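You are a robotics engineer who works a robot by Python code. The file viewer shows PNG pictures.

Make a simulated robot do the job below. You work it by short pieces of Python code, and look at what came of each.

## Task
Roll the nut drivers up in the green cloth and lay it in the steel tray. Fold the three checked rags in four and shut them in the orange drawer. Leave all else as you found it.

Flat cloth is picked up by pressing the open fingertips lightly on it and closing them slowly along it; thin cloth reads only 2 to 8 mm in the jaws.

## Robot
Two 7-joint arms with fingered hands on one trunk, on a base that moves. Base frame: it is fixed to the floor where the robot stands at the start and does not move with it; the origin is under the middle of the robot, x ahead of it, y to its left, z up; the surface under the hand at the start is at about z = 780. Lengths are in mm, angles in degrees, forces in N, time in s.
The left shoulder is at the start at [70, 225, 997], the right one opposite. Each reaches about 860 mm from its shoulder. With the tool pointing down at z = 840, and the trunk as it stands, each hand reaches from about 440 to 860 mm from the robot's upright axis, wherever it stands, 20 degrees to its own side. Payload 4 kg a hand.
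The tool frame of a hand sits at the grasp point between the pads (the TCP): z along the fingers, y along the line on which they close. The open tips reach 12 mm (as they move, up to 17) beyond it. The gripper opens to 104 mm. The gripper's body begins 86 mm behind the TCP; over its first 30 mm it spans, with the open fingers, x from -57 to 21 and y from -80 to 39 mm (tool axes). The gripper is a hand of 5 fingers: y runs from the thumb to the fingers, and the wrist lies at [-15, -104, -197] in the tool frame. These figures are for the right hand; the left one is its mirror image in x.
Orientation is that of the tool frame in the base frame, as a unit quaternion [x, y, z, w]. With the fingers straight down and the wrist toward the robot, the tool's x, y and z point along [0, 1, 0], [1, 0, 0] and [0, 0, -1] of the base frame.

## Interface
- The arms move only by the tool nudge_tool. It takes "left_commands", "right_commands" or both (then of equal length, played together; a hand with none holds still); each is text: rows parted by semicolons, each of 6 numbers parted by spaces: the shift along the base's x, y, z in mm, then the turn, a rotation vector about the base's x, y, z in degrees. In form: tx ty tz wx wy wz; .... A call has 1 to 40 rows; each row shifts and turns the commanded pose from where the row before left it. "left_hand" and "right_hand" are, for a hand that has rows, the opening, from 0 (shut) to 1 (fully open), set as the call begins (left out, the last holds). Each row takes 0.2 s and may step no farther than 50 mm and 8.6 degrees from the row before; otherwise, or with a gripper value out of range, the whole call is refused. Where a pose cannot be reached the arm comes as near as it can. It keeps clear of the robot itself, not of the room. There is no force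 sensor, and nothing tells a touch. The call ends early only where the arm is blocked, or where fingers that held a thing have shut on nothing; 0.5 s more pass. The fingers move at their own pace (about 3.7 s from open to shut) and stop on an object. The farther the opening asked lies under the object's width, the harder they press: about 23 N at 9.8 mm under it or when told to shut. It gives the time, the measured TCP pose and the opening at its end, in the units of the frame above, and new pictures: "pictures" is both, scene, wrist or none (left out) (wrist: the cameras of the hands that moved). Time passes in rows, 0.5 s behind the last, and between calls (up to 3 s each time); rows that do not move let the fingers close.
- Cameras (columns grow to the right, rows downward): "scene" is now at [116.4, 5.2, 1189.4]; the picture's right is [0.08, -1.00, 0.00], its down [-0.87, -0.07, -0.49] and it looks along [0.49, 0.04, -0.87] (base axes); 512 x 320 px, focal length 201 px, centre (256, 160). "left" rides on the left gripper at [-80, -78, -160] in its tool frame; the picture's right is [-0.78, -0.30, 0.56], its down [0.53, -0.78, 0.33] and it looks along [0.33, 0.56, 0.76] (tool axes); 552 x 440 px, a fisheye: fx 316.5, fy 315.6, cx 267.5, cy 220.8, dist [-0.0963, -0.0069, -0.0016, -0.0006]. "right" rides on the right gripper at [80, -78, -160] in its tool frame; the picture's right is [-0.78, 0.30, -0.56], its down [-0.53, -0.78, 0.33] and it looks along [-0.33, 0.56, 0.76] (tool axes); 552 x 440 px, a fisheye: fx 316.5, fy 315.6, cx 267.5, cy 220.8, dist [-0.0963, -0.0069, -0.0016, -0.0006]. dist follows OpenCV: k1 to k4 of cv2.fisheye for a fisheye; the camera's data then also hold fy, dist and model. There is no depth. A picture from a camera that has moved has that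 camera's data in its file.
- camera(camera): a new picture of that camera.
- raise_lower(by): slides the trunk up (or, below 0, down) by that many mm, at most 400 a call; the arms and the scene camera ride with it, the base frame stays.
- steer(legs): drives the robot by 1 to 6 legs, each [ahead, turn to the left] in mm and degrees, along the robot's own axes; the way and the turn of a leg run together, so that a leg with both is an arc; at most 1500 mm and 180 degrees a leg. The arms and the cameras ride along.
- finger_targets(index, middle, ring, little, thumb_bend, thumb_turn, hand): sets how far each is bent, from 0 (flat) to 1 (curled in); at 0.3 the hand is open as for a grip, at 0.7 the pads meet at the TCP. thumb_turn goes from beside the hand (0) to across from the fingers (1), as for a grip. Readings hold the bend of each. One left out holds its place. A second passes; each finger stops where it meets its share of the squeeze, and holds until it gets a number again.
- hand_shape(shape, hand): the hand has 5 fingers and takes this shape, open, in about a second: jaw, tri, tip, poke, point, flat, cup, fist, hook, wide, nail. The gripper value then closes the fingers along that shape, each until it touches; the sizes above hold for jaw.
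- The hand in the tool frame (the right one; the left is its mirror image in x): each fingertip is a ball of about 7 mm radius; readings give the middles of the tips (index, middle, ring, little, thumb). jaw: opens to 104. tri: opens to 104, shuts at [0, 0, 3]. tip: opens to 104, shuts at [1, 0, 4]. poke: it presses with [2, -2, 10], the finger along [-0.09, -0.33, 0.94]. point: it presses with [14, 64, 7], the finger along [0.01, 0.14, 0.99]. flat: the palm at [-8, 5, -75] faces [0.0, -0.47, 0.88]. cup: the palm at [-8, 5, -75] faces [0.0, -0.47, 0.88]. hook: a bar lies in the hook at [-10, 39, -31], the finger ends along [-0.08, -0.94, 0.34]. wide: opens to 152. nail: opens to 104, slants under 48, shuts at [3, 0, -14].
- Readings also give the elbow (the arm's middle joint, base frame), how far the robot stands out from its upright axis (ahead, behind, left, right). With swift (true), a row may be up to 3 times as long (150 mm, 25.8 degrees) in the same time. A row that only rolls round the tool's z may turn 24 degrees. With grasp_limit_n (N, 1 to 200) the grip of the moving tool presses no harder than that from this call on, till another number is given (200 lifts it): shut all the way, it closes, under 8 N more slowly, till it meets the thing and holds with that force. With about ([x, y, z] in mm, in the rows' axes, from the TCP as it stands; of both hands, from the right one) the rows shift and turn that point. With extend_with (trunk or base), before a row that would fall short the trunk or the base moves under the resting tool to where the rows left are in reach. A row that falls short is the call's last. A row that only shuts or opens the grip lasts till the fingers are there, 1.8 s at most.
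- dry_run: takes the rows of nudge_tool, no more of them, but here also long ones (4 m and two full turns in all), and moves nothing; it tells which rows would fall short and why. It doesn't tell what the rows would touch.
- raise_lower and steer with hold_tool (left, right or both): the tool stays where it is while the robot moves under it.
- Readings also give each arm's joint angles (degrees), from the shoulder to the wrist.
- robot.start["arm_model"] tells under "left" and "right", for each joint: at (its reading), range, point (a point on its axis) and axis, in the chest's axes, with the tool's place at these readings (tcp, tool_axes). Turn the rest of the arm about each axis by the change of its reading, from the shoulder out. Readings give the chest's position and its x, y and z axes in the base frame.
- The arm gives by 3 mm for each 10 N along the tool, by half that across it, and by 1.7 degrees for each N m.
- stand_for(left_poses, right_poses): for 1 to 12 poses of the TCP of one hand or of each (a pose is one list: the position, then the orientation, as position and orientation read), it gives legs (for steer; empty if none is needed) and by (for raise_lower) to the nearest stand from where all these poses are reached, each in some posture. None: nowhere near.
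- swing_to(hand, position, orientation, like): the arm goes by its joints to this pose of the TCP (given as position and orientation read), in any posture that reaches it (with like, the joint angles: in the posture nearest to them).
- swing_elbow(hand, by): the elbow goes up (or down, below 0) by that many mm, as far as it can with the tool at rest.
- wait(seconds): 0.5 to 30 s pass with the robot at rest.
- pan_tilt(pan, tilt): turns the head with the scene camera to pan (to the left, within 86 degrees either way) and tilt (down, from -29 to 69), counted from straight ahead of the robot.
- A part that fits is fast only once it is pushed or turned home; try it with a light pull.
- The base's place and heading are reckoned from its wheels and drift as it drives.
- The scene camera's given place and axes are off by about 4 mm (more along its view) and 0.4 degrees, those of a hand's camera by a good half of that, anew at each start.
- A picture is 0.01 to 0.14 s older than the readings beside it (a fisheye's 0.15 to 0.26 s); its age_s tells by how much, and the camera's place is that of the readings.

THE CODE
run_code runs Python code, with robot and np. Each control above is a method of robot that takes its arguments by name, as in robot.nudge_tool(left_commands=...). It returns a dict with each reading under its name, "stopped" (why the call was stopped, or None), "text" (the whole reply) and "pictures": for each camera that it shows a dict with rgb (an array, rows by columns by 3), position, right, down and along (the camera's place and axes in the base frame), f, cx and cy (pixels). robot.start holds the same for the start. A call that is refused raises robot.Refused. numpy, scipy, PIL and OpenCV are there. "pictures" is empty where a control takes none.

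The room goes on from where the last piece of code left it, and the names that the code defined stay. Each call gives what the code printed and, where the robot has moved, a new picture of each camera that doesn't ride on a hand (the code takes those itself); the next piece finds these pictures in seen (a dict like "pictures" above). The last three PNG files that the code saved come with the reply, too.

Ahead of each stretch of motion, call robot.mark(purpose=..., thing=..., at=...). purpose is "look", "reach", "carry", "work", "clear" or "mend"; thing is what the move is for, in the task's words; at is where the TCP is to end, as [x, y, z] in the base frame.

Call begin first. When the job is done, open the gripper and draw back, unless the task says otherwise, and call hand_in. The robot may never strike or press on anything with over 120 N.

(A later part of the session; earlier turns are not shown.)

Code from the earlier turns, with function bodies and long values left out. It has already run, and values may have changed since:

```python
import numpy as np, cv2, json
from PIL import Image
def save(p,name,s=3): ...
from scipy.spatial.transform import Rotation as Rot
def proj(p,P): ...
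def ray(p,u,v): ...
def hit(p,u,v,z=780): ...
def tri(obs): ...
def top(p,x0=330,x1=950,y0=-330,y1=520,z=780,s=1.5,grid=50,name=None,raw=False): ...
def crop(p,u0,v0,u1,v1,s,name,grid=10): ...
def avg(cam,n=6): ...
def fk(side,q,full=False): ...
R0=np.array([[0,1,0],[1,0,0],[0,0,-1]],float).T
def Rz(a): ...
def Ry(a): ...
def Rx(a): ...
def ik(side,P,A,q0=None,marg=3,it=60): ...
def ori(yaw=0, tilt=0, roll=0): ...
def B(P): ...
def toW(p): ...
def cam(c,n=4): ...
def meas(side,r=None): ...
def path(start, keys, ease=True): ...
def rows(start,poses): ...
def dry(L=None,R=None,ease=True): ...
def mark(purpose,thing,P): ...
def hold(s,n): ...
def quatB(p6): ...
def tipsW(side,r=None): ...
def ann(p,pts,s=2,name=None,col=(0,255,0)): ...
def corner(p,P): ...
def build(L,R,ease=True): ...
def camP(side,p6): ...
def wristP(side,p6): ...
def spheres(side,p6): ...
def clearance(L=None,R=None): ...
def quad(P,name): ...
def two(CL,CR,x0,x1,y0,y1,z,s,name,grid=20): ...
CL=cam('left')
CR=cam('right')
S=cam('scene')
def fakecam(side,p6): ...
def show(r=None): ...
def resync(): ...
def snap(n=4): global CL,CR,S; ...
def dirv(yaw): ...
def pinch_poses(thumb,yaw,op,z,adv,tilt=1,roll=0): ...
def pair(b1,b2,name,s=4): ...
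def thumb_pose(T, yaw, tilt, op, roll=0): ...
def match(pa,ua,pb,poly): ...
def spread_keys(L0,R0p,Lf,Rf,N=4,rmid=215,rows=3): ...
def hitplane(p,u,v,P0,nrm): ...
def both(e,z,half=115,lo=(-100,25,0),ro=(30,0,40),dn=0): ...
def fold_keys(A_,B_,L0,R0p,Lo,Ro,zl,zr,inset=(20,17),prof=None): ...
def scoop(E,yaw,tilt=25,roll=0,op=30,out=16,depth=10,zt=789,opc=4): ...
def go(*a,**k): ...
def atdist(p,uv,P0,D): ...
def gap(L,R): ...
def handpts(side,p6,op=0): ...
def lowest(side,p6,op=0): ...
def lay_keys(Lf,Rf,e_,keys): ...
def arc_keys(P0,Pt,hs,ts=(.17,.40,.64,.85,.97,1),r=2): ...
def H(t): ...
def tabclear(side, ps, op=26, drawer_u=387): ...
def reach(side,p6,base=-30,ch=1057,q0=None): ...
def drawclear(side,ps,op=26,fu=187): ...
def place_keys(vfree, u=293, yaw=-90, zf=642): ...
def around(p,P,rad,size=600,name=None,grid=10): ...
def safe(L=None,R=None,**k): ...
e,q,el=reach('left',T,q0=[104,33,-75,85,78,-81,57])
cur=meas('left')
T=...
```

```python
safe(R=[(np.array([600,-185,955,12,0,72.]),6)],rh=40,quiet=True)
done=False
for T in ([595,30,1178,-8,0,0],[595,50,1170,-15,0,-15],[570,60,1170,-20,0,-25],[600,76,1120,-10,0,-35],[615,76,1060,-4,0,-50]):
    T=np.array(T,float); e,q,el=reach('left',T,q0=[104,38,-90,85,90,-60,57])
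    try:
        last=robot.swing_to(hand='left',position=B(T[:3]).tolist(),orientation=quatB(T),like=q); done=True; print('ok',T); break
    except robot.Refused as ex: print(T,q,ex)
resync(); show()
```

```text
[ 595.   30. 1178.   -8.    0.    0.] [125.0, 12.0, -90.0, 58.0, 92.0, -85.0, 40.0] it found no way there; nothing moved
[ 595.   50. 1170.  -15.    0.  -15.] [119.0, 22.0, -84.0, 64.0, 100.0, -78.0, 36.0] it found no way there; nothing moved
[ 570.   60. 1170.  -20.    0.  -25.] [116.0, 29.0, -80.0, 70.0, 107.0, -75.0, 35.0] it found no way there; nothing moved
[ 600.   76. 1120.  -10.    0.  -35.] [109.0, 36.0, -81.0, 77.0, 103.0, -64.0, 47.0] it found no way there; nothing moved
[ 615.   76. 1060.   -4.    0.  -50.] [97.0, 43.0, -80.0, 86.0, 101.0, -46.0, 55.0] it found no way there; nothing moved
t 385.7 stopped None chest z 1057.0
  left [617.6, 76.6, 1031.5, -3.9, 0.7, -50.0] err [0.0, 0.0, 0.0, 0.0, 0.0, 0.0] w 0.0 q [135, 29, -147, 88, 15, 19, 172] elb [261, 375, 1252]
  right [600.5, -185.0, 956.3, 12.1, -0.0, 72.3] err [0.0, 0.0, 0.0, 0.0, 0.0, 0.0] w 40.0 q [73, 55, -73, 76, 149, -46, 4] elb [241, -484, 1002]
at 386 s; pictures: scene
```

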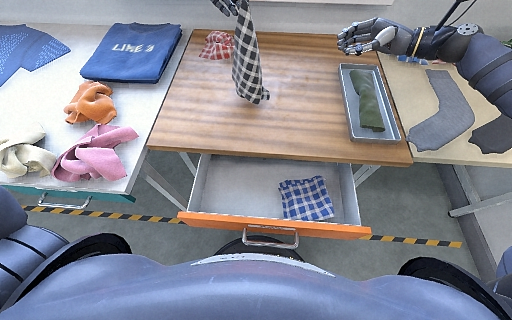

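```python
safe([(np.array([590,60,1172,-42,0,-25.]),7)])
for T in ([595,30,1178,-8,0,0],[595,50,1175,-15,0,-15],[590,60,1175,-42,0,-25]):
    T=np.array(T,float); e,q,el=reach('left',T,q0=[104,38,-90,85,90,-60,57])
    try:
        last=robot.swing_to(hand='left',position=B(T[:3]).tolist(),orientation=quatB(T),like=q); print('ok',T); break
    except robot.Refused as ex: print(T,q,ex)
resync(); show()
```

```text
t 388.0 stopped None chest z 1056.2
  left [589.5, 60.3, 1172.6, -41.9, 0.2, -24.9] err [-0.5, 0.3, 0.6, 0.1, 0.2, 0.1] w 0.0 q [133, 13, -134, 44, -6, 74, 164] elb [287, 287, 1268]
  right [599.8, -184.5, 955.5, 12.1, -0.1, 72.2] err [-0.7, 0.5, -0.8, -0.1, -0.1, -0.2] w 40.0 q [73, 55, -73, 77, 149, -45, 5] elb [241, -485, 1002]
[ 595.   30. 1178.   -8.    0.    0.] [125.0, 12.0, -90.0, 58.0, 92.0, -85.0, 40.0] it found no way there; nothing moved
[ 595.   50. 1175.  -15.    0.  -15.] [120.0, 22.0, -84.0, 63.0, 100.0, -79.0, 36.0] it found no way there; nothing moved
[ 590.   60. 1175.  -42.    0.  -25.] [113.0, 18.0, -75.0, 42.0, 118.0, -87.0, 1.0] it found no way there; nothing moved
t 388.0 stopped None chest z 1056.2
  left [589.5, 60.3, 1172.6, -41.9, 0.2, -24.9] err [0.0, 0.0, 0.0, 0.0, 0.0, 0.0] w 0.0 q [133, 13, -134, 44, -6, 74, 164] elb [287, 287, 1268]
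  right [599.8, -184.5, 955.5, 12.1, -0.1, 72.2] err [0.0, 0.0, 0.0, 0.0, 0.0, 0.0] w 40.0 q [73, 55, -73, 77, 149, -45, 5] elb [241, -485, 1002]
at 389 s; pictures: scene
```

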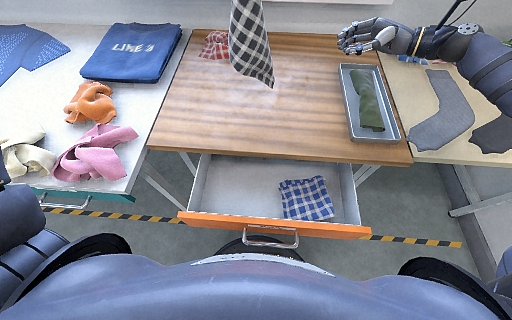

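```python
def pose_of(side,q):
    r=fk(side,np.array(q,float),True); P=r[0]+[-30,0,1056]; y,t,ro=Rot.from_matrix(r[1]@R0.T).as_euler('ZYX',degrees=True); return np.r_[P,y,-t,ro]
qa=np.array(last['left_joint angles'])
for q in (qa,[125,25,-120,75,0,30,155],[115,30,-110,85,10,0,145],[110,35,-100,85,20,-25,130],[105,35,-85,85,40,-50,100]):
    print(pose_of('left',q).round())
```

```text
[ 588.   59. 1172.  -42.    0.  -25.]
[ 593.  -39. 1126.  -35.   24.  -38.]
[ 635.  -43. 1125.  -10.   32.  -54.]
[ 710.   55. 1162.   20.   35.  -60.]
[ 716.  108. 1152.   27.   29.  -46.]
at 389 s; pictures: none, as the robot has not moved
```

```python
snap(4)
Image.fromarray(np.hstack([crop(CL,150,200,450,440,3,None,20),crop(CR,0,130,300,370,3,None,20)])).save('a.png')
crop(S,200,0,330,110,8,'b.png',10)
```

```text
at 391 s; pictures: a.png, b.png
```

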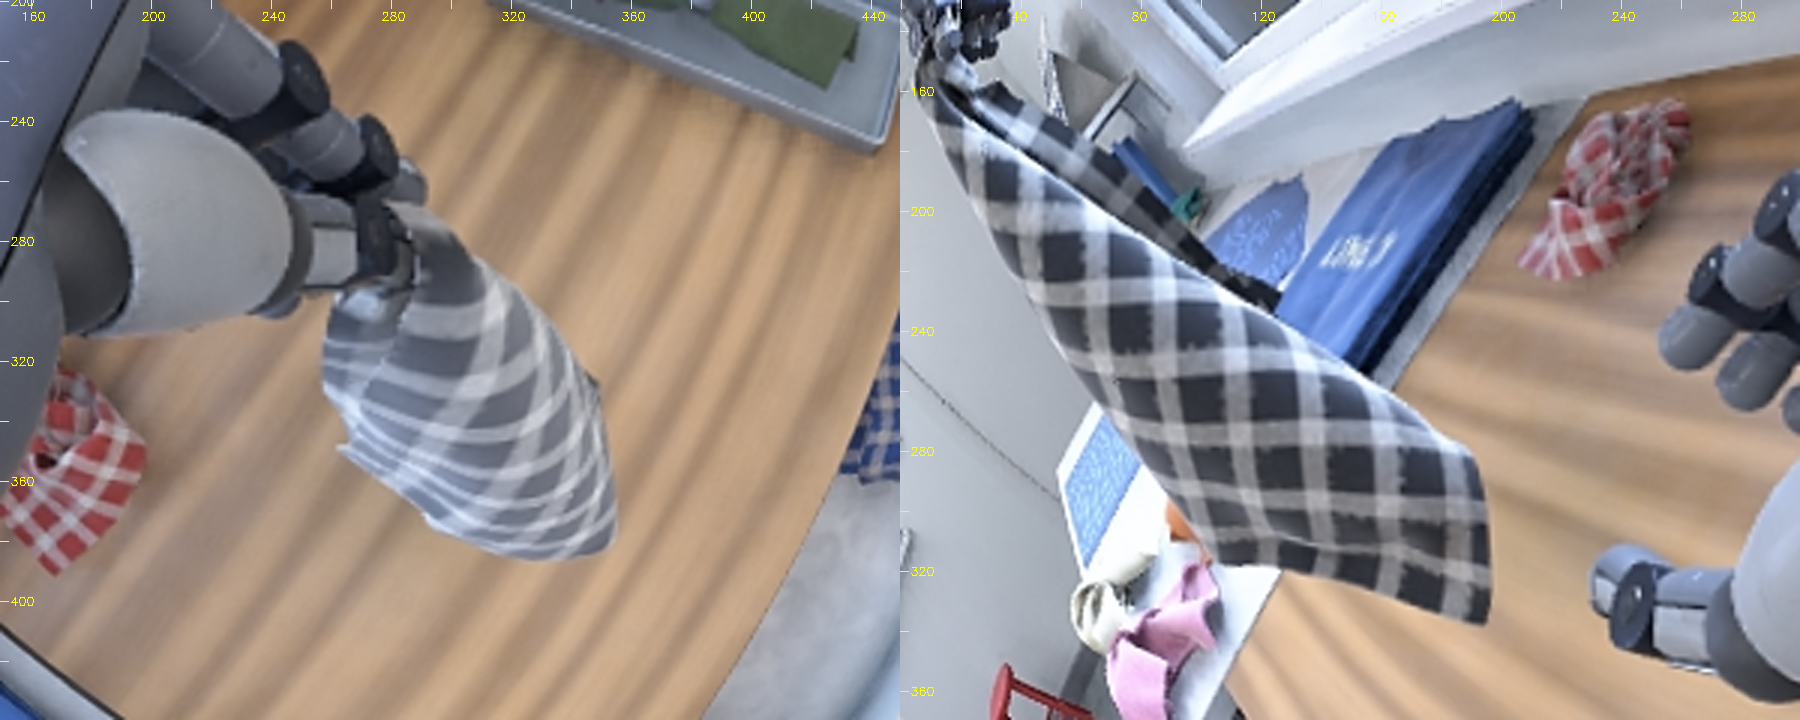

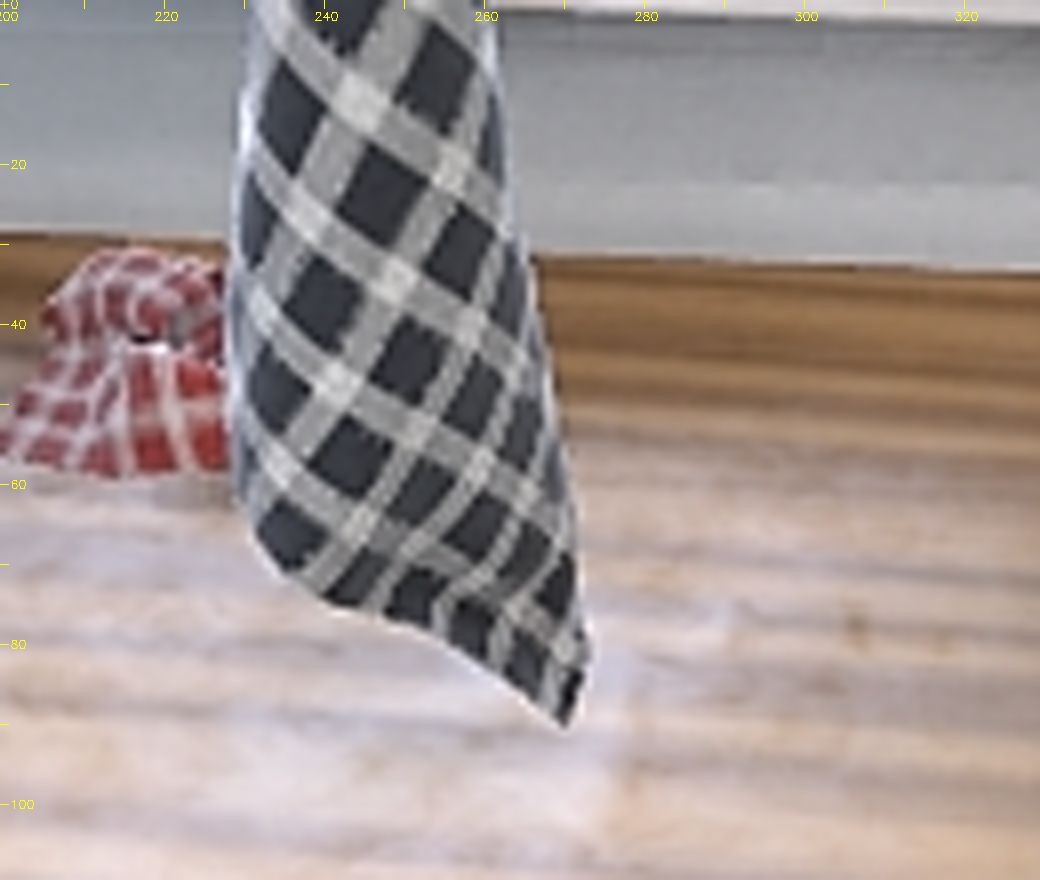

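```python
P0=meas('left')[:3]
print('A',atdist(CL,(262,349),P0,240))
print('edgeA mid',atdist(CL,(272,328),P0,100),atdist(CL,(272,328),P0,140))
print('bottom',tri([(CR,194,337),(S,270,90)]),tri([(CR,102,318),(S,234,70)]))
print('C edge',atdist(CR,(127,228),P0,200),atdist(CR,(127,228),P0,240), atdist(CR,(72,178),P0,120))
print(CL['position'],CR['position'])
Image.fromarray(np.hstack([crop(CL,240,255,370,395,6,None,10),crop(CR,0,130,130,270,6,None,10)])).save('a.png')
```

```text
A [array([ 516.,  110., 1396.]), array([632.,  94., 939.])]
edgeA mid [array([ 552.,   98., 1257.]), array([ 600.,   77., 1075.])] [array([ 542.,  103., 1297.]), array([ 610.,   72., 1035.])]
bottom (array([5.429e+02, 7.000e-01, 8.451e+02]), array([1.5, 1.5])) (array([493.7,  87.3, 936.2]), array([5.7, 5.7]))
C edge [array([ 595.,  -49., 1005.]), array([613.,  65., 974.])] [array([ 581., -131., 1028.]), array([627., 146., 952.])] [array([ 601.,  -10., 1076.]), array([ 622.,  121., 1074.])]
[ 527.68882031  108.77149867 1351.2       ] [ 549.6208109  -323.67998738 1080.6       ]
at 391 s; pictures: a.png
```

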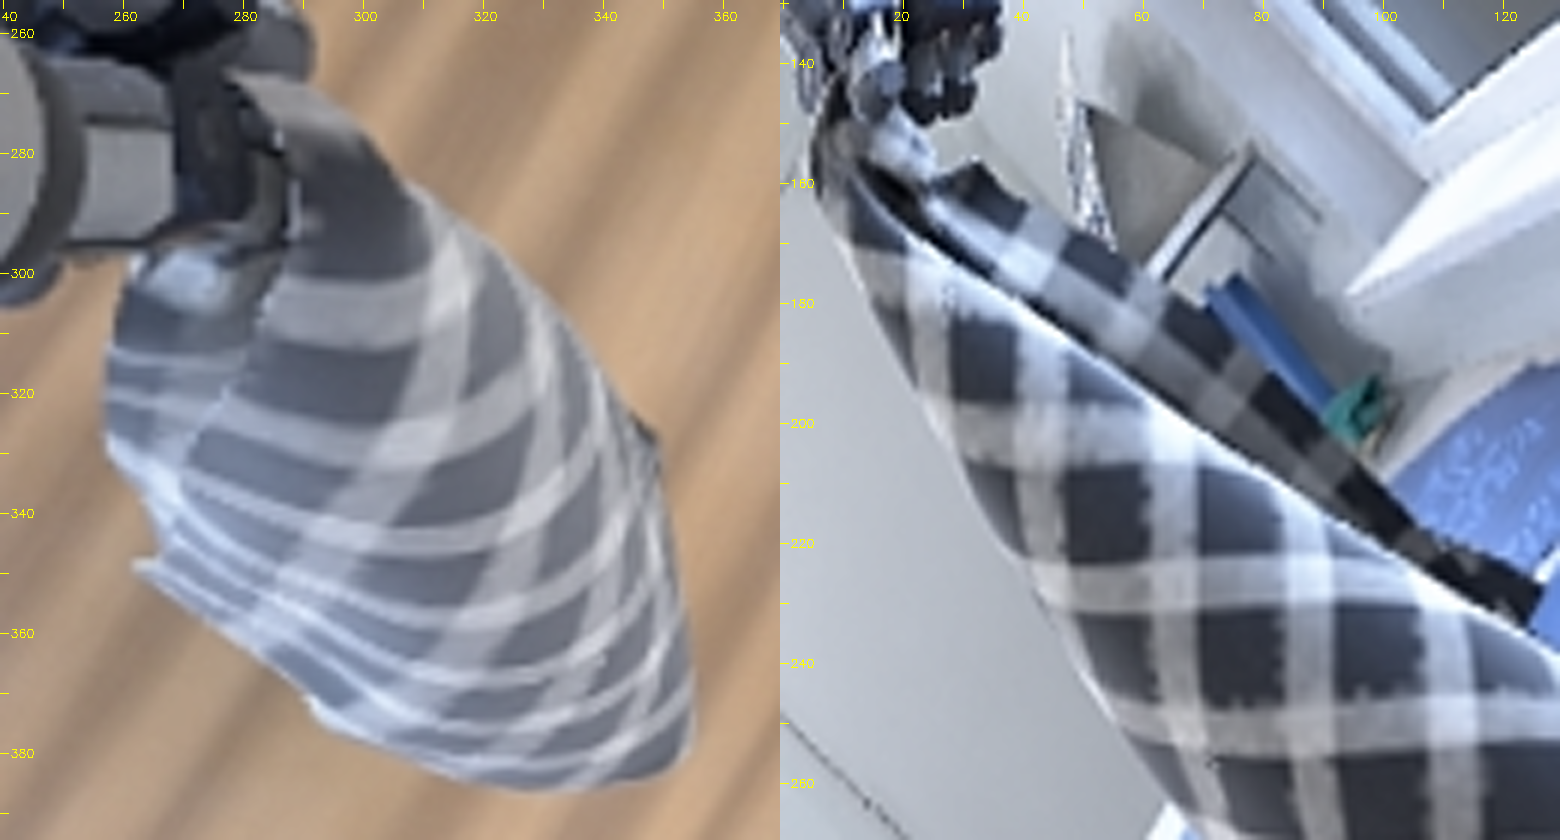

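```python
def jpath_poses(qs,P,n=8):
    out=[]
    from scipy.optimize import least_squares
    prev=np.array(last['left_joint angles'])[:4]
    for w,el in qs:
        f=lambda x: np.r_[fk('left',np.r_[x,w])[0]+[-30,0,1056]-P,0.5*(x[2]-el)]
        x=least_squares(f,prev).x; prev=x; out.append((np.r_[x,w].round(),pose_of('left',np.r_[x,w])))
    return out
for q,p in jpath_poses([((-3,40,160),-130),((5,10,150),-120),((10,-10,140),-110),((30,-35,115),-100),((70,-60,70),-90),((105,-85,20),-80)],np.array([585,55,1175])): print(q,p.round())
def test(K,tail=((595,30,1178,-8,0,0),)):
    KK=[(np.array(p,float),n) for p,n in K]+[(np.array(p,float),6) for p in tail]
    ps,kw,m=build(KK,None,False)
    if len(ps['left'])>40: return 'long'
    return robot.dry_run(**kw)['text'][:170].replace('\n',' ')
```

```text
[ 138.   31. -130.   75.   -3.   40.  160.] [ 585.   55. 1175.  -33.   21.  -32.]
[ 131.   44. -120.   94.    5.   10.  150.] [ 585.   55. 1175.  -15.   35.  -48.]
[ 123.   49. -110.  104.   10.  -10.  140.] [ 5.850e+02  5.500e+01  1.175e+03 -1.000e+00  4.000e+01 -5.500e+01]
[ 119.   47. -100.  111.   30.  -35.  115.] [ 585.   55. 1175.    7.   41.  -47.]
[122.  36. -90.  97.  70. -60.  70.] [ 585.   55. 1175.   -5.   26.  -17.]
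[118.  19. -80.  54. 105. -85.  20.] [ 585.   55. 1175.  -27.   -4.  -13.]
at 391 s; pictures: none, as the robot has not moved
```

```python
P=[585,55,1175]
for mid in ([(-33,21,-32),(-15,35,-48),(0,42,-56),(10,42,-48),(-5,26,-17)],
            [(-30,25,-35),(-15,42,-50),(0,55,-55),(15,55,-45),(0,30,-15)],
            [(-30,15,-40),(-15,25,-62),(5,28,-72),(25,25,-60),(5,15,-25)],
            [(-35,30,-25),(-25,50,-35),(-10,65,-35),(10,60,-25),(0,30,-10)]):
    print(mid,test([(P+list(o),4) for o in mid]))
```

```text
[(-33, 21, -32), (-15, 35, -48), (0, 42, -56), (10, 42, -48), (-5, 26, -17)] every row is in reach left fingertips at the last pose, as now bent (base frame): [[579.0, 167.0, 1172.0], [572.0, 185.0, 1174.0], [567.0, 201.0, 1178.0], [567.0, 216.0, 
[(-30, 25, -35), (-15, 42, -50), (0, 55, -55), (15, 55, -45), (0, 30, -15)] every row is in reach left fingertips at the last pose, as now bent (base frame): [[579.0, 167.0, 1172.0], [572.0, 185.0, 1174.0], [567.0, 201.0, 1178.0], [567.0, 216.0, 
[(-30, 15, -40), (-15, 25, -62), (5, 28, -72), (25, 25, -60), (5, 15, -25)] every row is in reach left fingertips at the last pose, as now bent (base frame): [[579.0, 167.0, 1172.0], [572.0, 185.0, 1174.0], [567.0, 201.0, 1178.0], [567.0, 216.0, 
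[(-35, 30, -25), (-25, 50, -35), (-10, 65, -35), (10, 60, -25), (0, 30, -10)] every row is in reach left fingertips at the last pose, as now bent (base frame): [[579.0, 167.0, 1172.0], [572.0, 185.0, 1174.0], [567.0, 201.0, 1178.0], [567.0, 216.0,
at 391 s; pictures: scene
```

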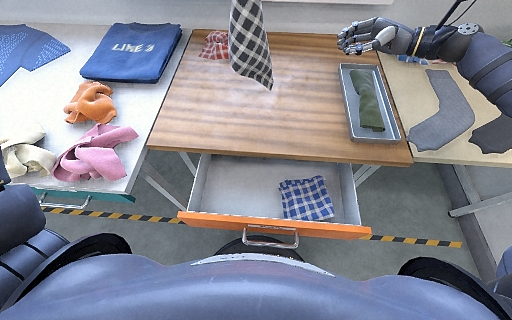

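```python
K=[(np.array(P+list(o),float),n) for o,n in [((-33,21,-32),4),((-15,35,-48),4),((0,42,-56),3),((10,42,-48),2),((-8,26,-20),5)]]+[(np.array([535,50,1175,-80,5,-22.]),10)]
print(reach('left',K[-1][0],q0=[118,19,-80,54,105,-85,20]),len(build(K,None)[0]['left']))
mark('mend','black checked rag: turn it to show a corner',K[-1][0][:3])
safe(K)
```

```text
(np.float64(0.3), [112.0, 9.0, -66.0, 28.0, 125.0, -107.0, -32.0], [343.0, 257.0, 1185.0]) 33
t 397.6 stopped None chest z 1056.2
  left [535.6, 49.7, 1174.2, -80.0, 5.0, -21.9] err [0.6, -0.3, -0.8, 0.0, -0.0, 0.1] w 0.0 q [116, 10, -85, 29, 142, -104, -35] elb [336, 262, 1201]
  right [599.7, -184.5, 955.6, 12.1, 0.0, 72.2] err [-0.1, 0.0, 0.1, -0.0, 0.1, -0.0] w 40.0 q [73, 55, -73, 77, 149, -45, 5] elb [241, -485, 1002]
at 398 s; pictures: scene
```

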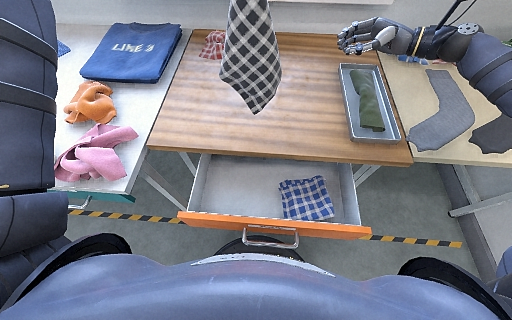

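```python
snap(4)
Image.fromarray(np.hstack([crop(CL,150,200,450,440,3,None,20),crop(CR,0,160,300,400,3,None,20)])).save('a.png')
crop(S,200,0,330,110,8,'b.png',10)
```

```text
at 402 s; pictures: a.png, b.png
```

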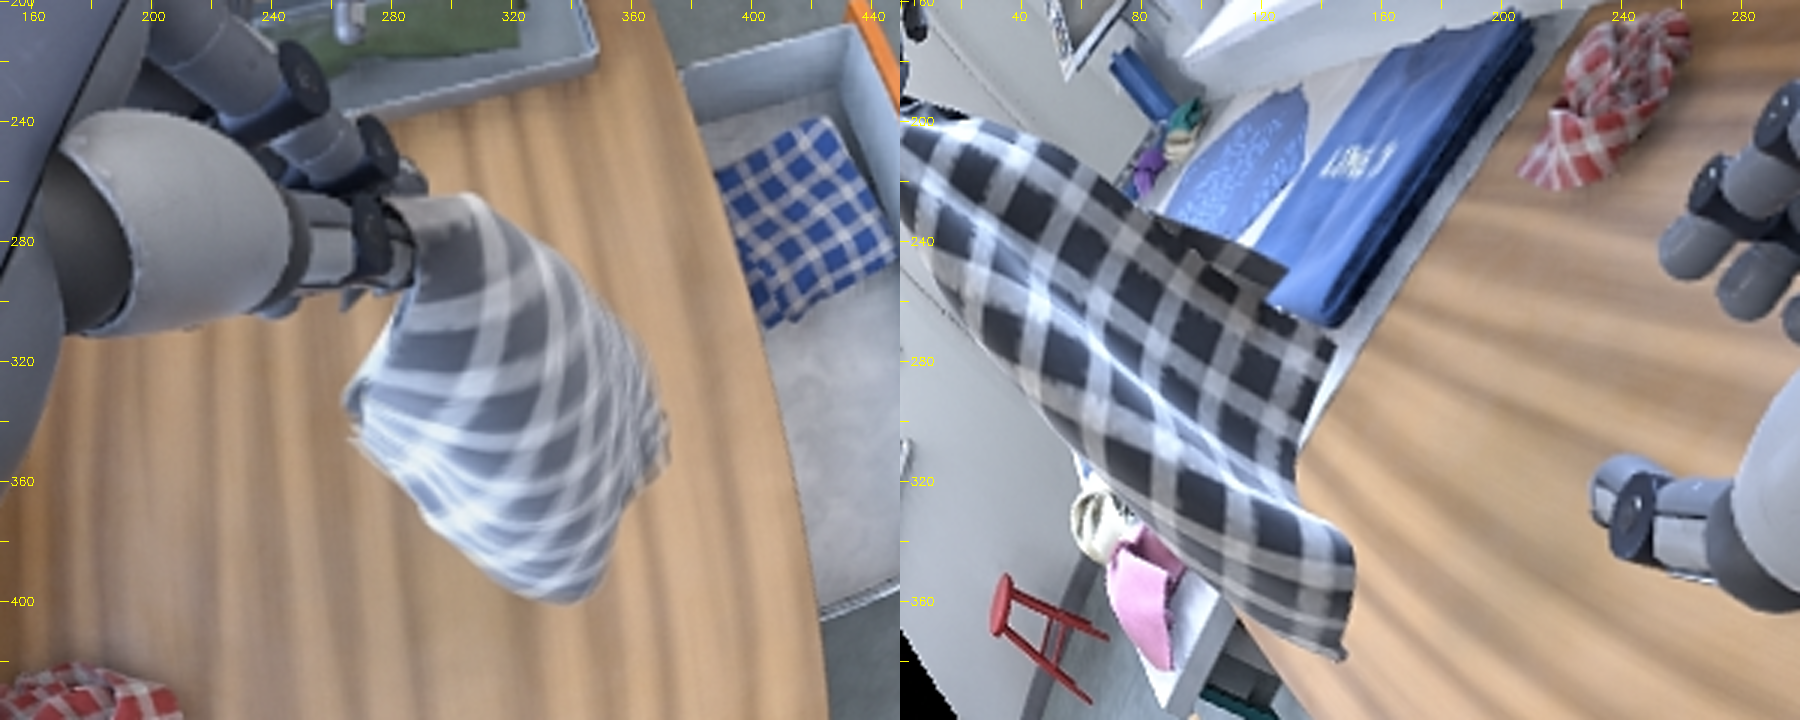

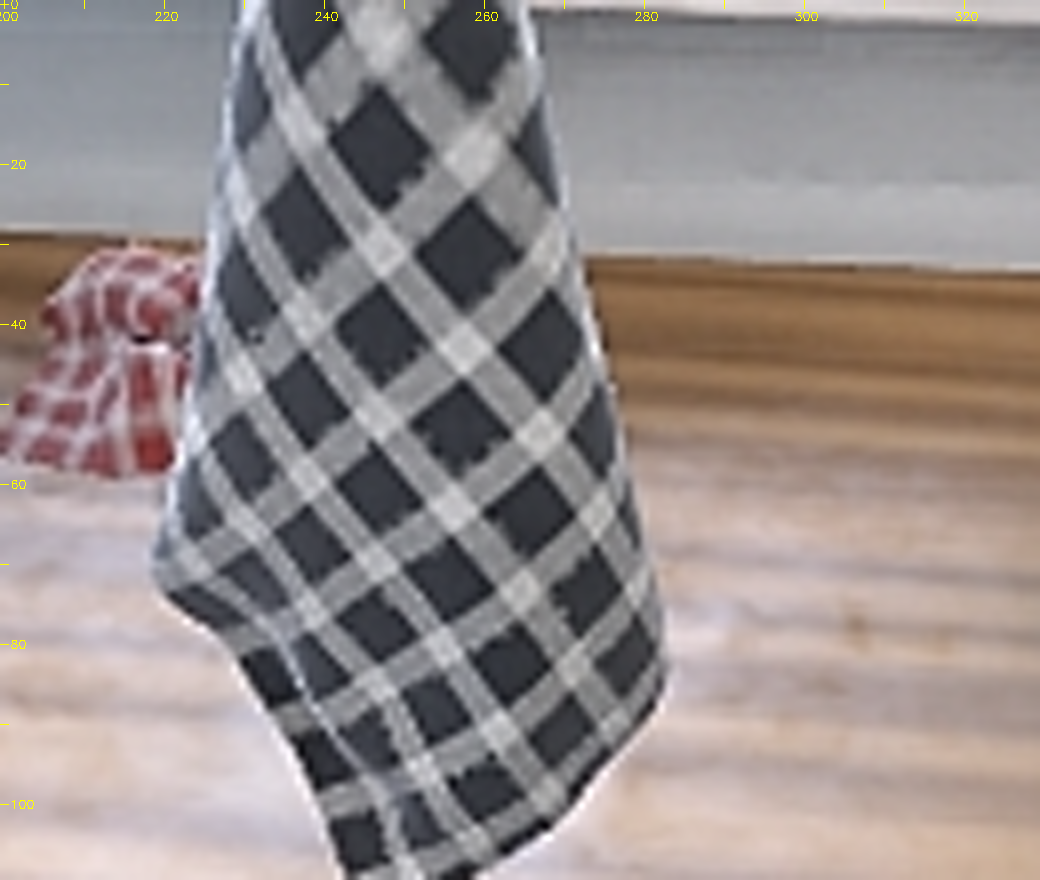

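```python
robot.wait(seconds=4); snap(2)
Image.fromarray(np.hstack([crop(CL,240,250,390,410,5.5,None,10),crop(CR,30,190,180,350,5.5,None,10)])).save('a.png')
```

```text
at 406 s; pictures: scene, a.png
```

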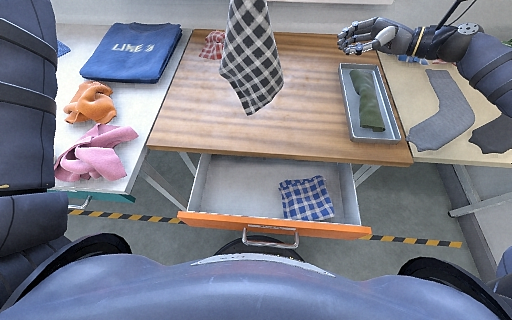

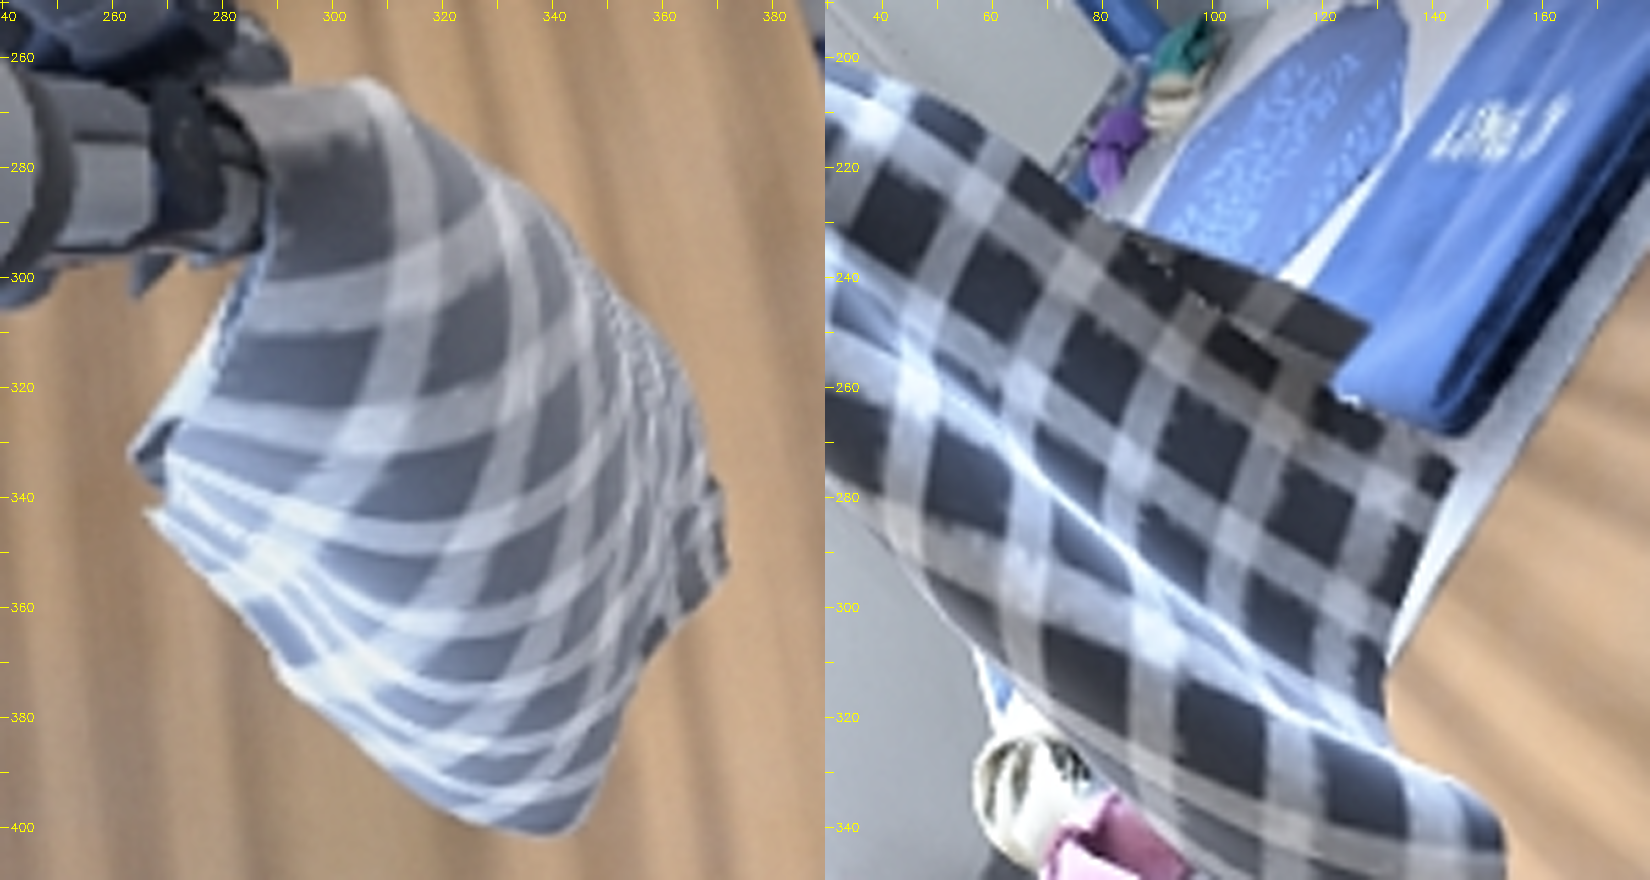

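```python
for a in [(263,333),(266,343),(270,338)]:
    for b in [(144,275),(128,249)]:
        r=tri([(CL,*a),(CR,*b)]); print(a,b,r,np.linalg.norm(r[0]-meas('left')[:3]).round())
for uv in [(275,313),(268,325)]:
    print(uv,match(CL,uv,CR,[(144,275),(124,262),(98,244),(78,229),(50,208)])[:2])
print(tri([(CR,152,340),(S,283,83)]))
```

```text
(263, 333) (144, 275) (array([587. ,  11. , 943.6]), array([13.6, 13.6])) 239.0
(263, 333) (128, 249) (array([590.7,  19.7, 972. ]), array([3.3, 3.3])) 212.0
(266, 343) (144, 275) (array([587. ,  24.5, 937.7]), array([12.5, 12.5])) 243.0
(266, 343) (128, 249) (array([590.9,  32.6, 967.5]), array([2., 2.])) 215.0
(270, 338) (144, 275) (array([583.5,  18.5, 939.3]), array([9.4, 9.4])) 242.0
(270, 338) (128, 249) (array([587.5,  26.8, 968.8]), array([0.8, 0.8])) 213.0
(275, 313) (array([ 569.4,    7.2, 1004.1]), np.float64(0.0))
(268, 325) (array([ 565.7,   42.4, 1067. ]), np.float64(0.0))
(array([511.6, -27.2, 905.3]), array([5.3, 5.3]))
at 406 s; pictures: none, as the robot has not moved
```

```python
for u in (400,450,490):
    for v in (40,120):
        for yaw in (-120,-135):
            r=reach('left',(u,v,1165,yaw,5,-10)); print('L',u,v,yaw,r[0],r[1])
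for u in (450,500):
    for v in (-20,60):
        for yaw in (60,75):
            r=reach('right',(u,v,950,yaw,0,70)); print('R',u,v,yaw,r[0],r[1])
```

```text
L 400 40 -120 0.0 [115.0, 21.0, -76.0, 67.0, 148.0, -104.0, -48.0]
L 400 40 -135 0.2 [119.0, 15.0, -86.0, 59.0, 156.0, -112.0, -64.0]
L 400 120 -120 0.0 [114.0, 30.0, -76.0, 70.0, 149.0, -110.0, -50.0]
L 400 120 -135 9.2 [125.0, 27.0, -96.0, 67.0, 161.0, -112.0, -71.0]
L 450 40 -120 0.0 [115.0, 13.0, -79.0, 49.0, 145.0, -111.0, -56.0]
L 450 40 -135 17.3 [123.0, 11.0, -99.0, 49.0, 161.0, -112.0, -75.0]
L 450 120 -120 0.1 [123.0, 23.0, -98.0, 54.0, 159.0, -112.0, -66.0]
L 450 120 -135 26.1 [126.0, 23.0, -103.0, 58.0, 161.0, -112.0, -79.0]
L 490 40 -120 8.4 [121.0, 7.0, -102.0, 35.0, 161.0, -112.0, -70.0]
L 490 40 -135 34.5 [123.0, 8.0, -103.0, 41.0, 161.0, -112.0, -80.0]
L 490 120 -120 14.9 [124.0, 19.0, -106.0, 44.0, 161.0, -112.0, -73.0]
L 490 120 -135 41.0 [126.0, 19.0, -108.0, 50.0, 161.0, -112.0, -85.0]
R 450 -20 60 0.0 [75.0, 34.0, -76.0, 77.0, 149.0, -72.0, -4.0]
R 450 -20 75 0.1 [78.0, 23.0, -76.0, 61.0, 150.0, -91.0, -10.0]
R 450 60 60 0.0 [77.0, 24.0, -78.0, 74.0, 147.0, -65.0, -1.0]
R 450 60 75 0.1 [79.0, 13.0, -77.0, 55.0, 149.0, -86.0, -9.0]
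R 500 -20 60 0.0 [78.0, 26.0, -75.0, 59.0, 149.0, -81.0, -7.0]
R 500 -20 75 0.0 [81.0, 12.0, -77.0, 35.0, 149.0, -103.0, -17.0]
R 500 60 60 0.2 [79.0, 17.0, -77.0, 56.0, 148.0, -75.0, -6.0]
R 500 60 75 0.1 [82.0, -1.0, -77.0, 25.0, 149.0, -101.0, -17.0]
at 406 s; pictures: none, as the robot has not moved
```

```python
KL=[(np.array([432,70,1168,-122,5,-18.]),10)]; KR=[(np.array([535,-55,962,55,0,74.]),10)]
print(clearance(KL,KR))
mark('reach','black checked rag, second corner',[455,20,975])
safe(KL,KR,rh=26)
robot.wait(seconds=3)
```

```text
[285, 276, 266, 256, 246, 238, 231, 226, 223, 222]
t 408.1 stopped None chest z 1057.0
  left [432.6, 69.9, 1167.6, -122.1, 5.4, -18.1] err [0.6, -0.1, -0.4, -0.1, 0.4, -0.1] w 0.0 q [121, 15, -96, 49, 162, -115, -59] elb [320, 290, 1222]
  right [535.0, -55.4, 961.9, 55.2, 0.3, 73.8] err [-0.0, -0.4, -0.1, 0.2, 0.3, -0.2] w 24.1 q [73, 25, -61, 51, 141, -88, -3] elb [339, -346, 976]
at 411 s; pictures: scene
```

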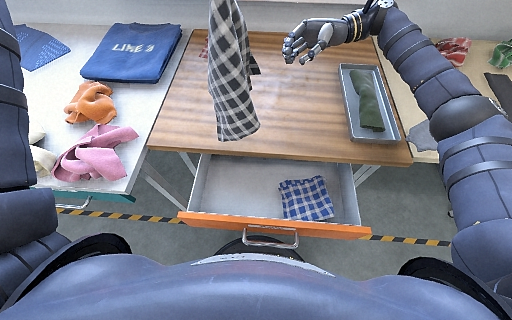

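```python
snap(3)
Image.fromarray(np.hstack([crop(CL,220,230,400,430,4.5,None,10),crop(CR,80,180,260,380,4.5,None,10)])).save('a.png')
crop(S,190,0,330,160,6,'b.png',10)
crop(CR,0,0,552,440,2,'c.png',20)
```

```text
at 411 s; pictures: a.png, b.png, c.png
```

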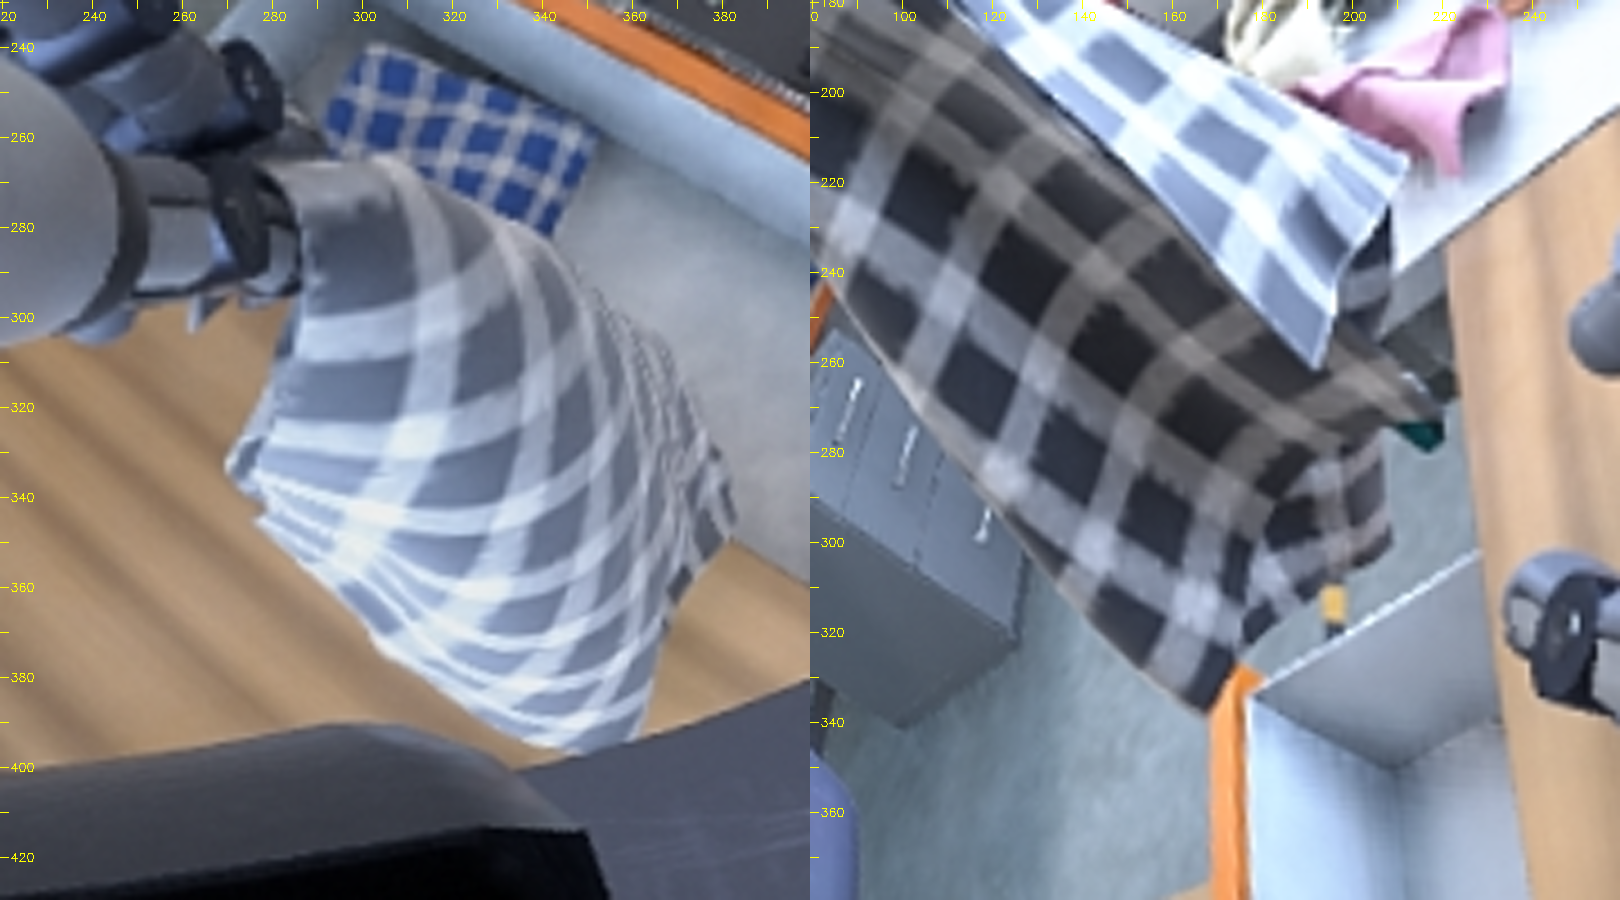

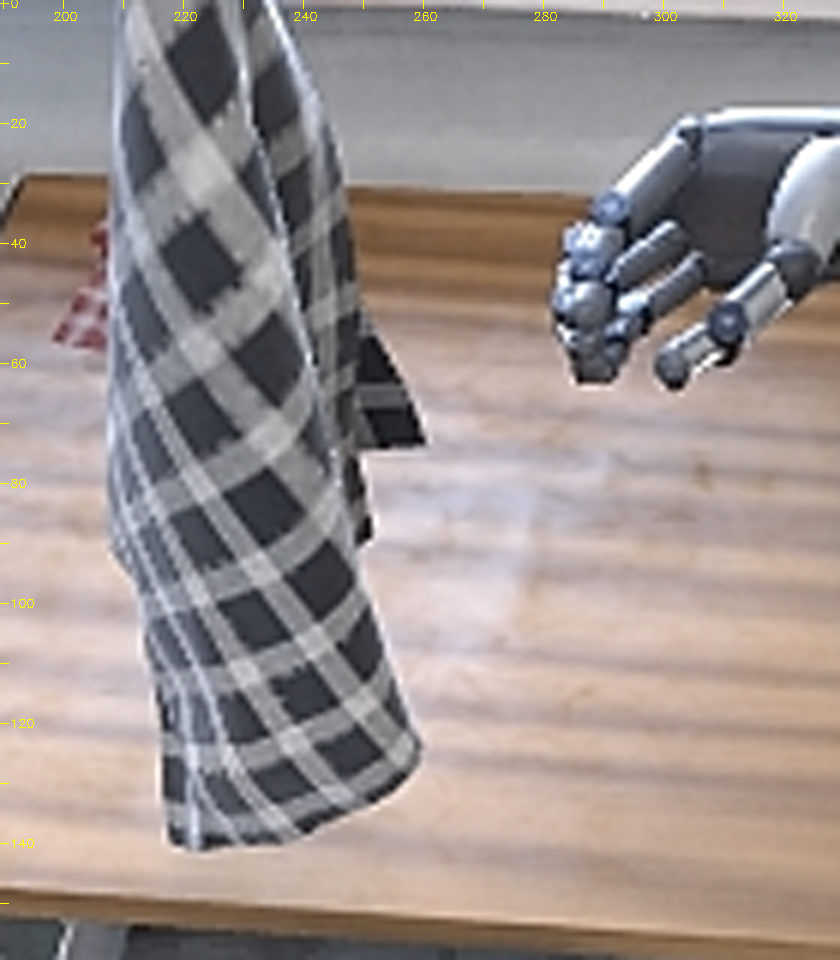

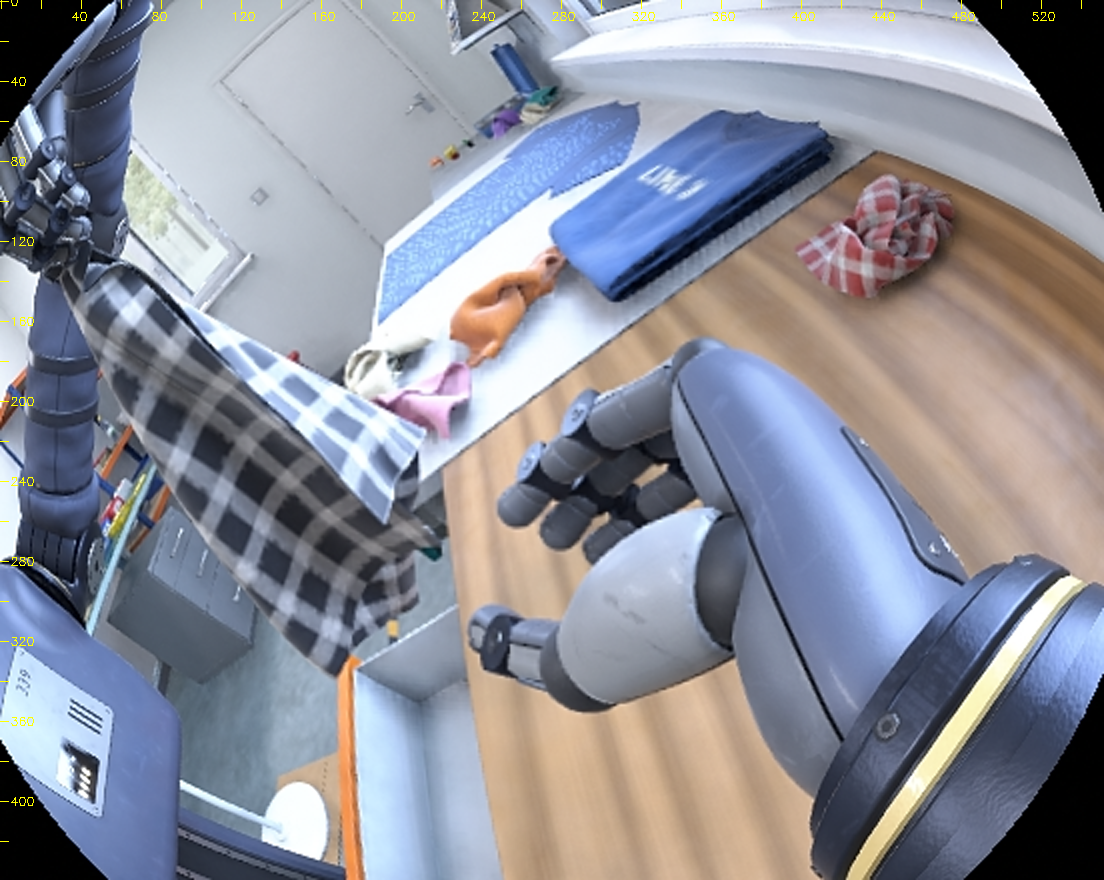

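```python
print('A',tri([(CR,192,261),(S,260,73.5),(CL,270,333)]),tri([(CR,192,261),(S,260,73.5)]))
print('A2',tri([(CR,212,214),(CL,276,345)]))
print('A mid',match(CR,(198,236),S,[(260,73.5),(249,74),(240,75)])[:2], match(CR,(198,236),CL,[(270,333),(278,341),(276,345)])[:2])
for uv in [(175,243),(160,226)]:
    print('Aedge',match(CR,uv,S,[(260,73.5),(250,51),(246,30)])[:2])
print('C',tri([(CR,222,270),(S,251,89)]),tri([(CR,223,267),(S,251,89)]))
print('lobe',tri([(CR,168,338),(S,259,124)]))
crop(CR,150,200,240,300,10,'a.png',10)
```

```text
A (array([465.1,  17.2, 962.5]), array([ 6.8,  9.4, 12.4])) (array([467.8,  25.7, 956.6]), array([1.4, 1.4]))
A2 (array([488. ,  33.5, 974. ]), array([21., 21.]))
A mid (array([470.3,  65.9, 950.4]), np.float64(0.0)) (array([477.5,  28.5, 968.9]), np.float64(10.1))
Aedge (array([465.8,  33.3, 976.1]), np.float64(0.0))
Aedge (array([465.2,  41. , 995.2]), np.float64(0.2))
C (array([467.8,  47. , 913.4]), array([0.5, 0.5])) (array([469.5,  48.1, 913.4]), array([1., 1.]))
lobe (array([370.2,  18.6, 902.6]), array([3., 3.]))
at 411 s; pictures: a.png
```

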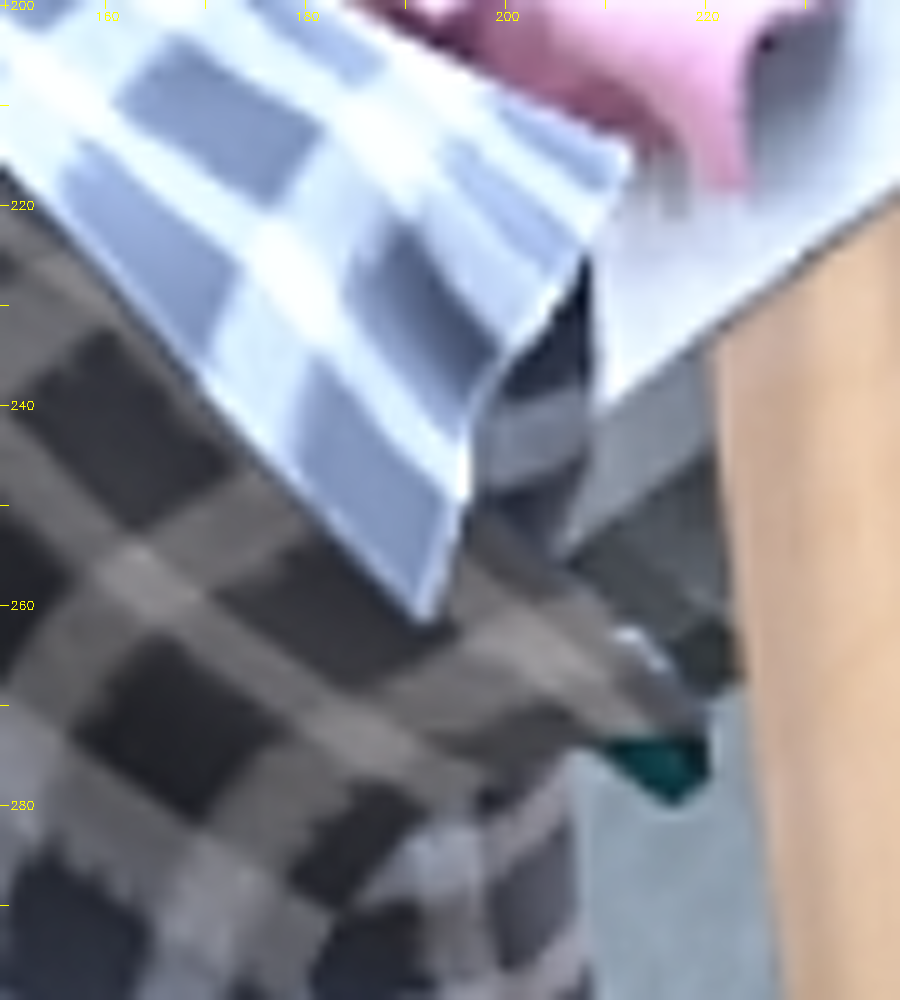

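```python
CR0,CL0=CR,CL
pre=np.array([470,-8,972,4,0,78.])
safe(R=[(np.array([500,-40,968,30,0,76.]),4),(pre,4)],rh=24)
snap(3)
pts=[(467,26,957),(466,33,976),(465,41,995),(470,66,950),(468,47,913)]
im=ann(CR,pts,s=5); Image.fromarray(im[170*5:380*5,130*5:360*5].astype(np.uint8)).save('a.png')
crop(S,200,20,300,120,9,'b.png',10)
```

```text
t 413.7 stopped None chest z 1057.2
  left [432.5, 70.8, 1167.3, -121.9, 5.0, -17.7] err [0.5, 0.8, -0.7, 0.1, 0.0, 0.3] w 0.0 q [121, 15, -96, 50, 161, -115, -59] elb [320, 291, 1222]
  right [470.6, -8.3, 972.4, 4.2, 0.3, 77.9] err [0.6, -0.3, 0.4, 0.2, 0.3, -0.1] w 24.8 q [106, 52, -120, 122, 137, 15, 37] elb [254, -474, 1105]
at 414 s; pictures: scene, a.png, b.png
```

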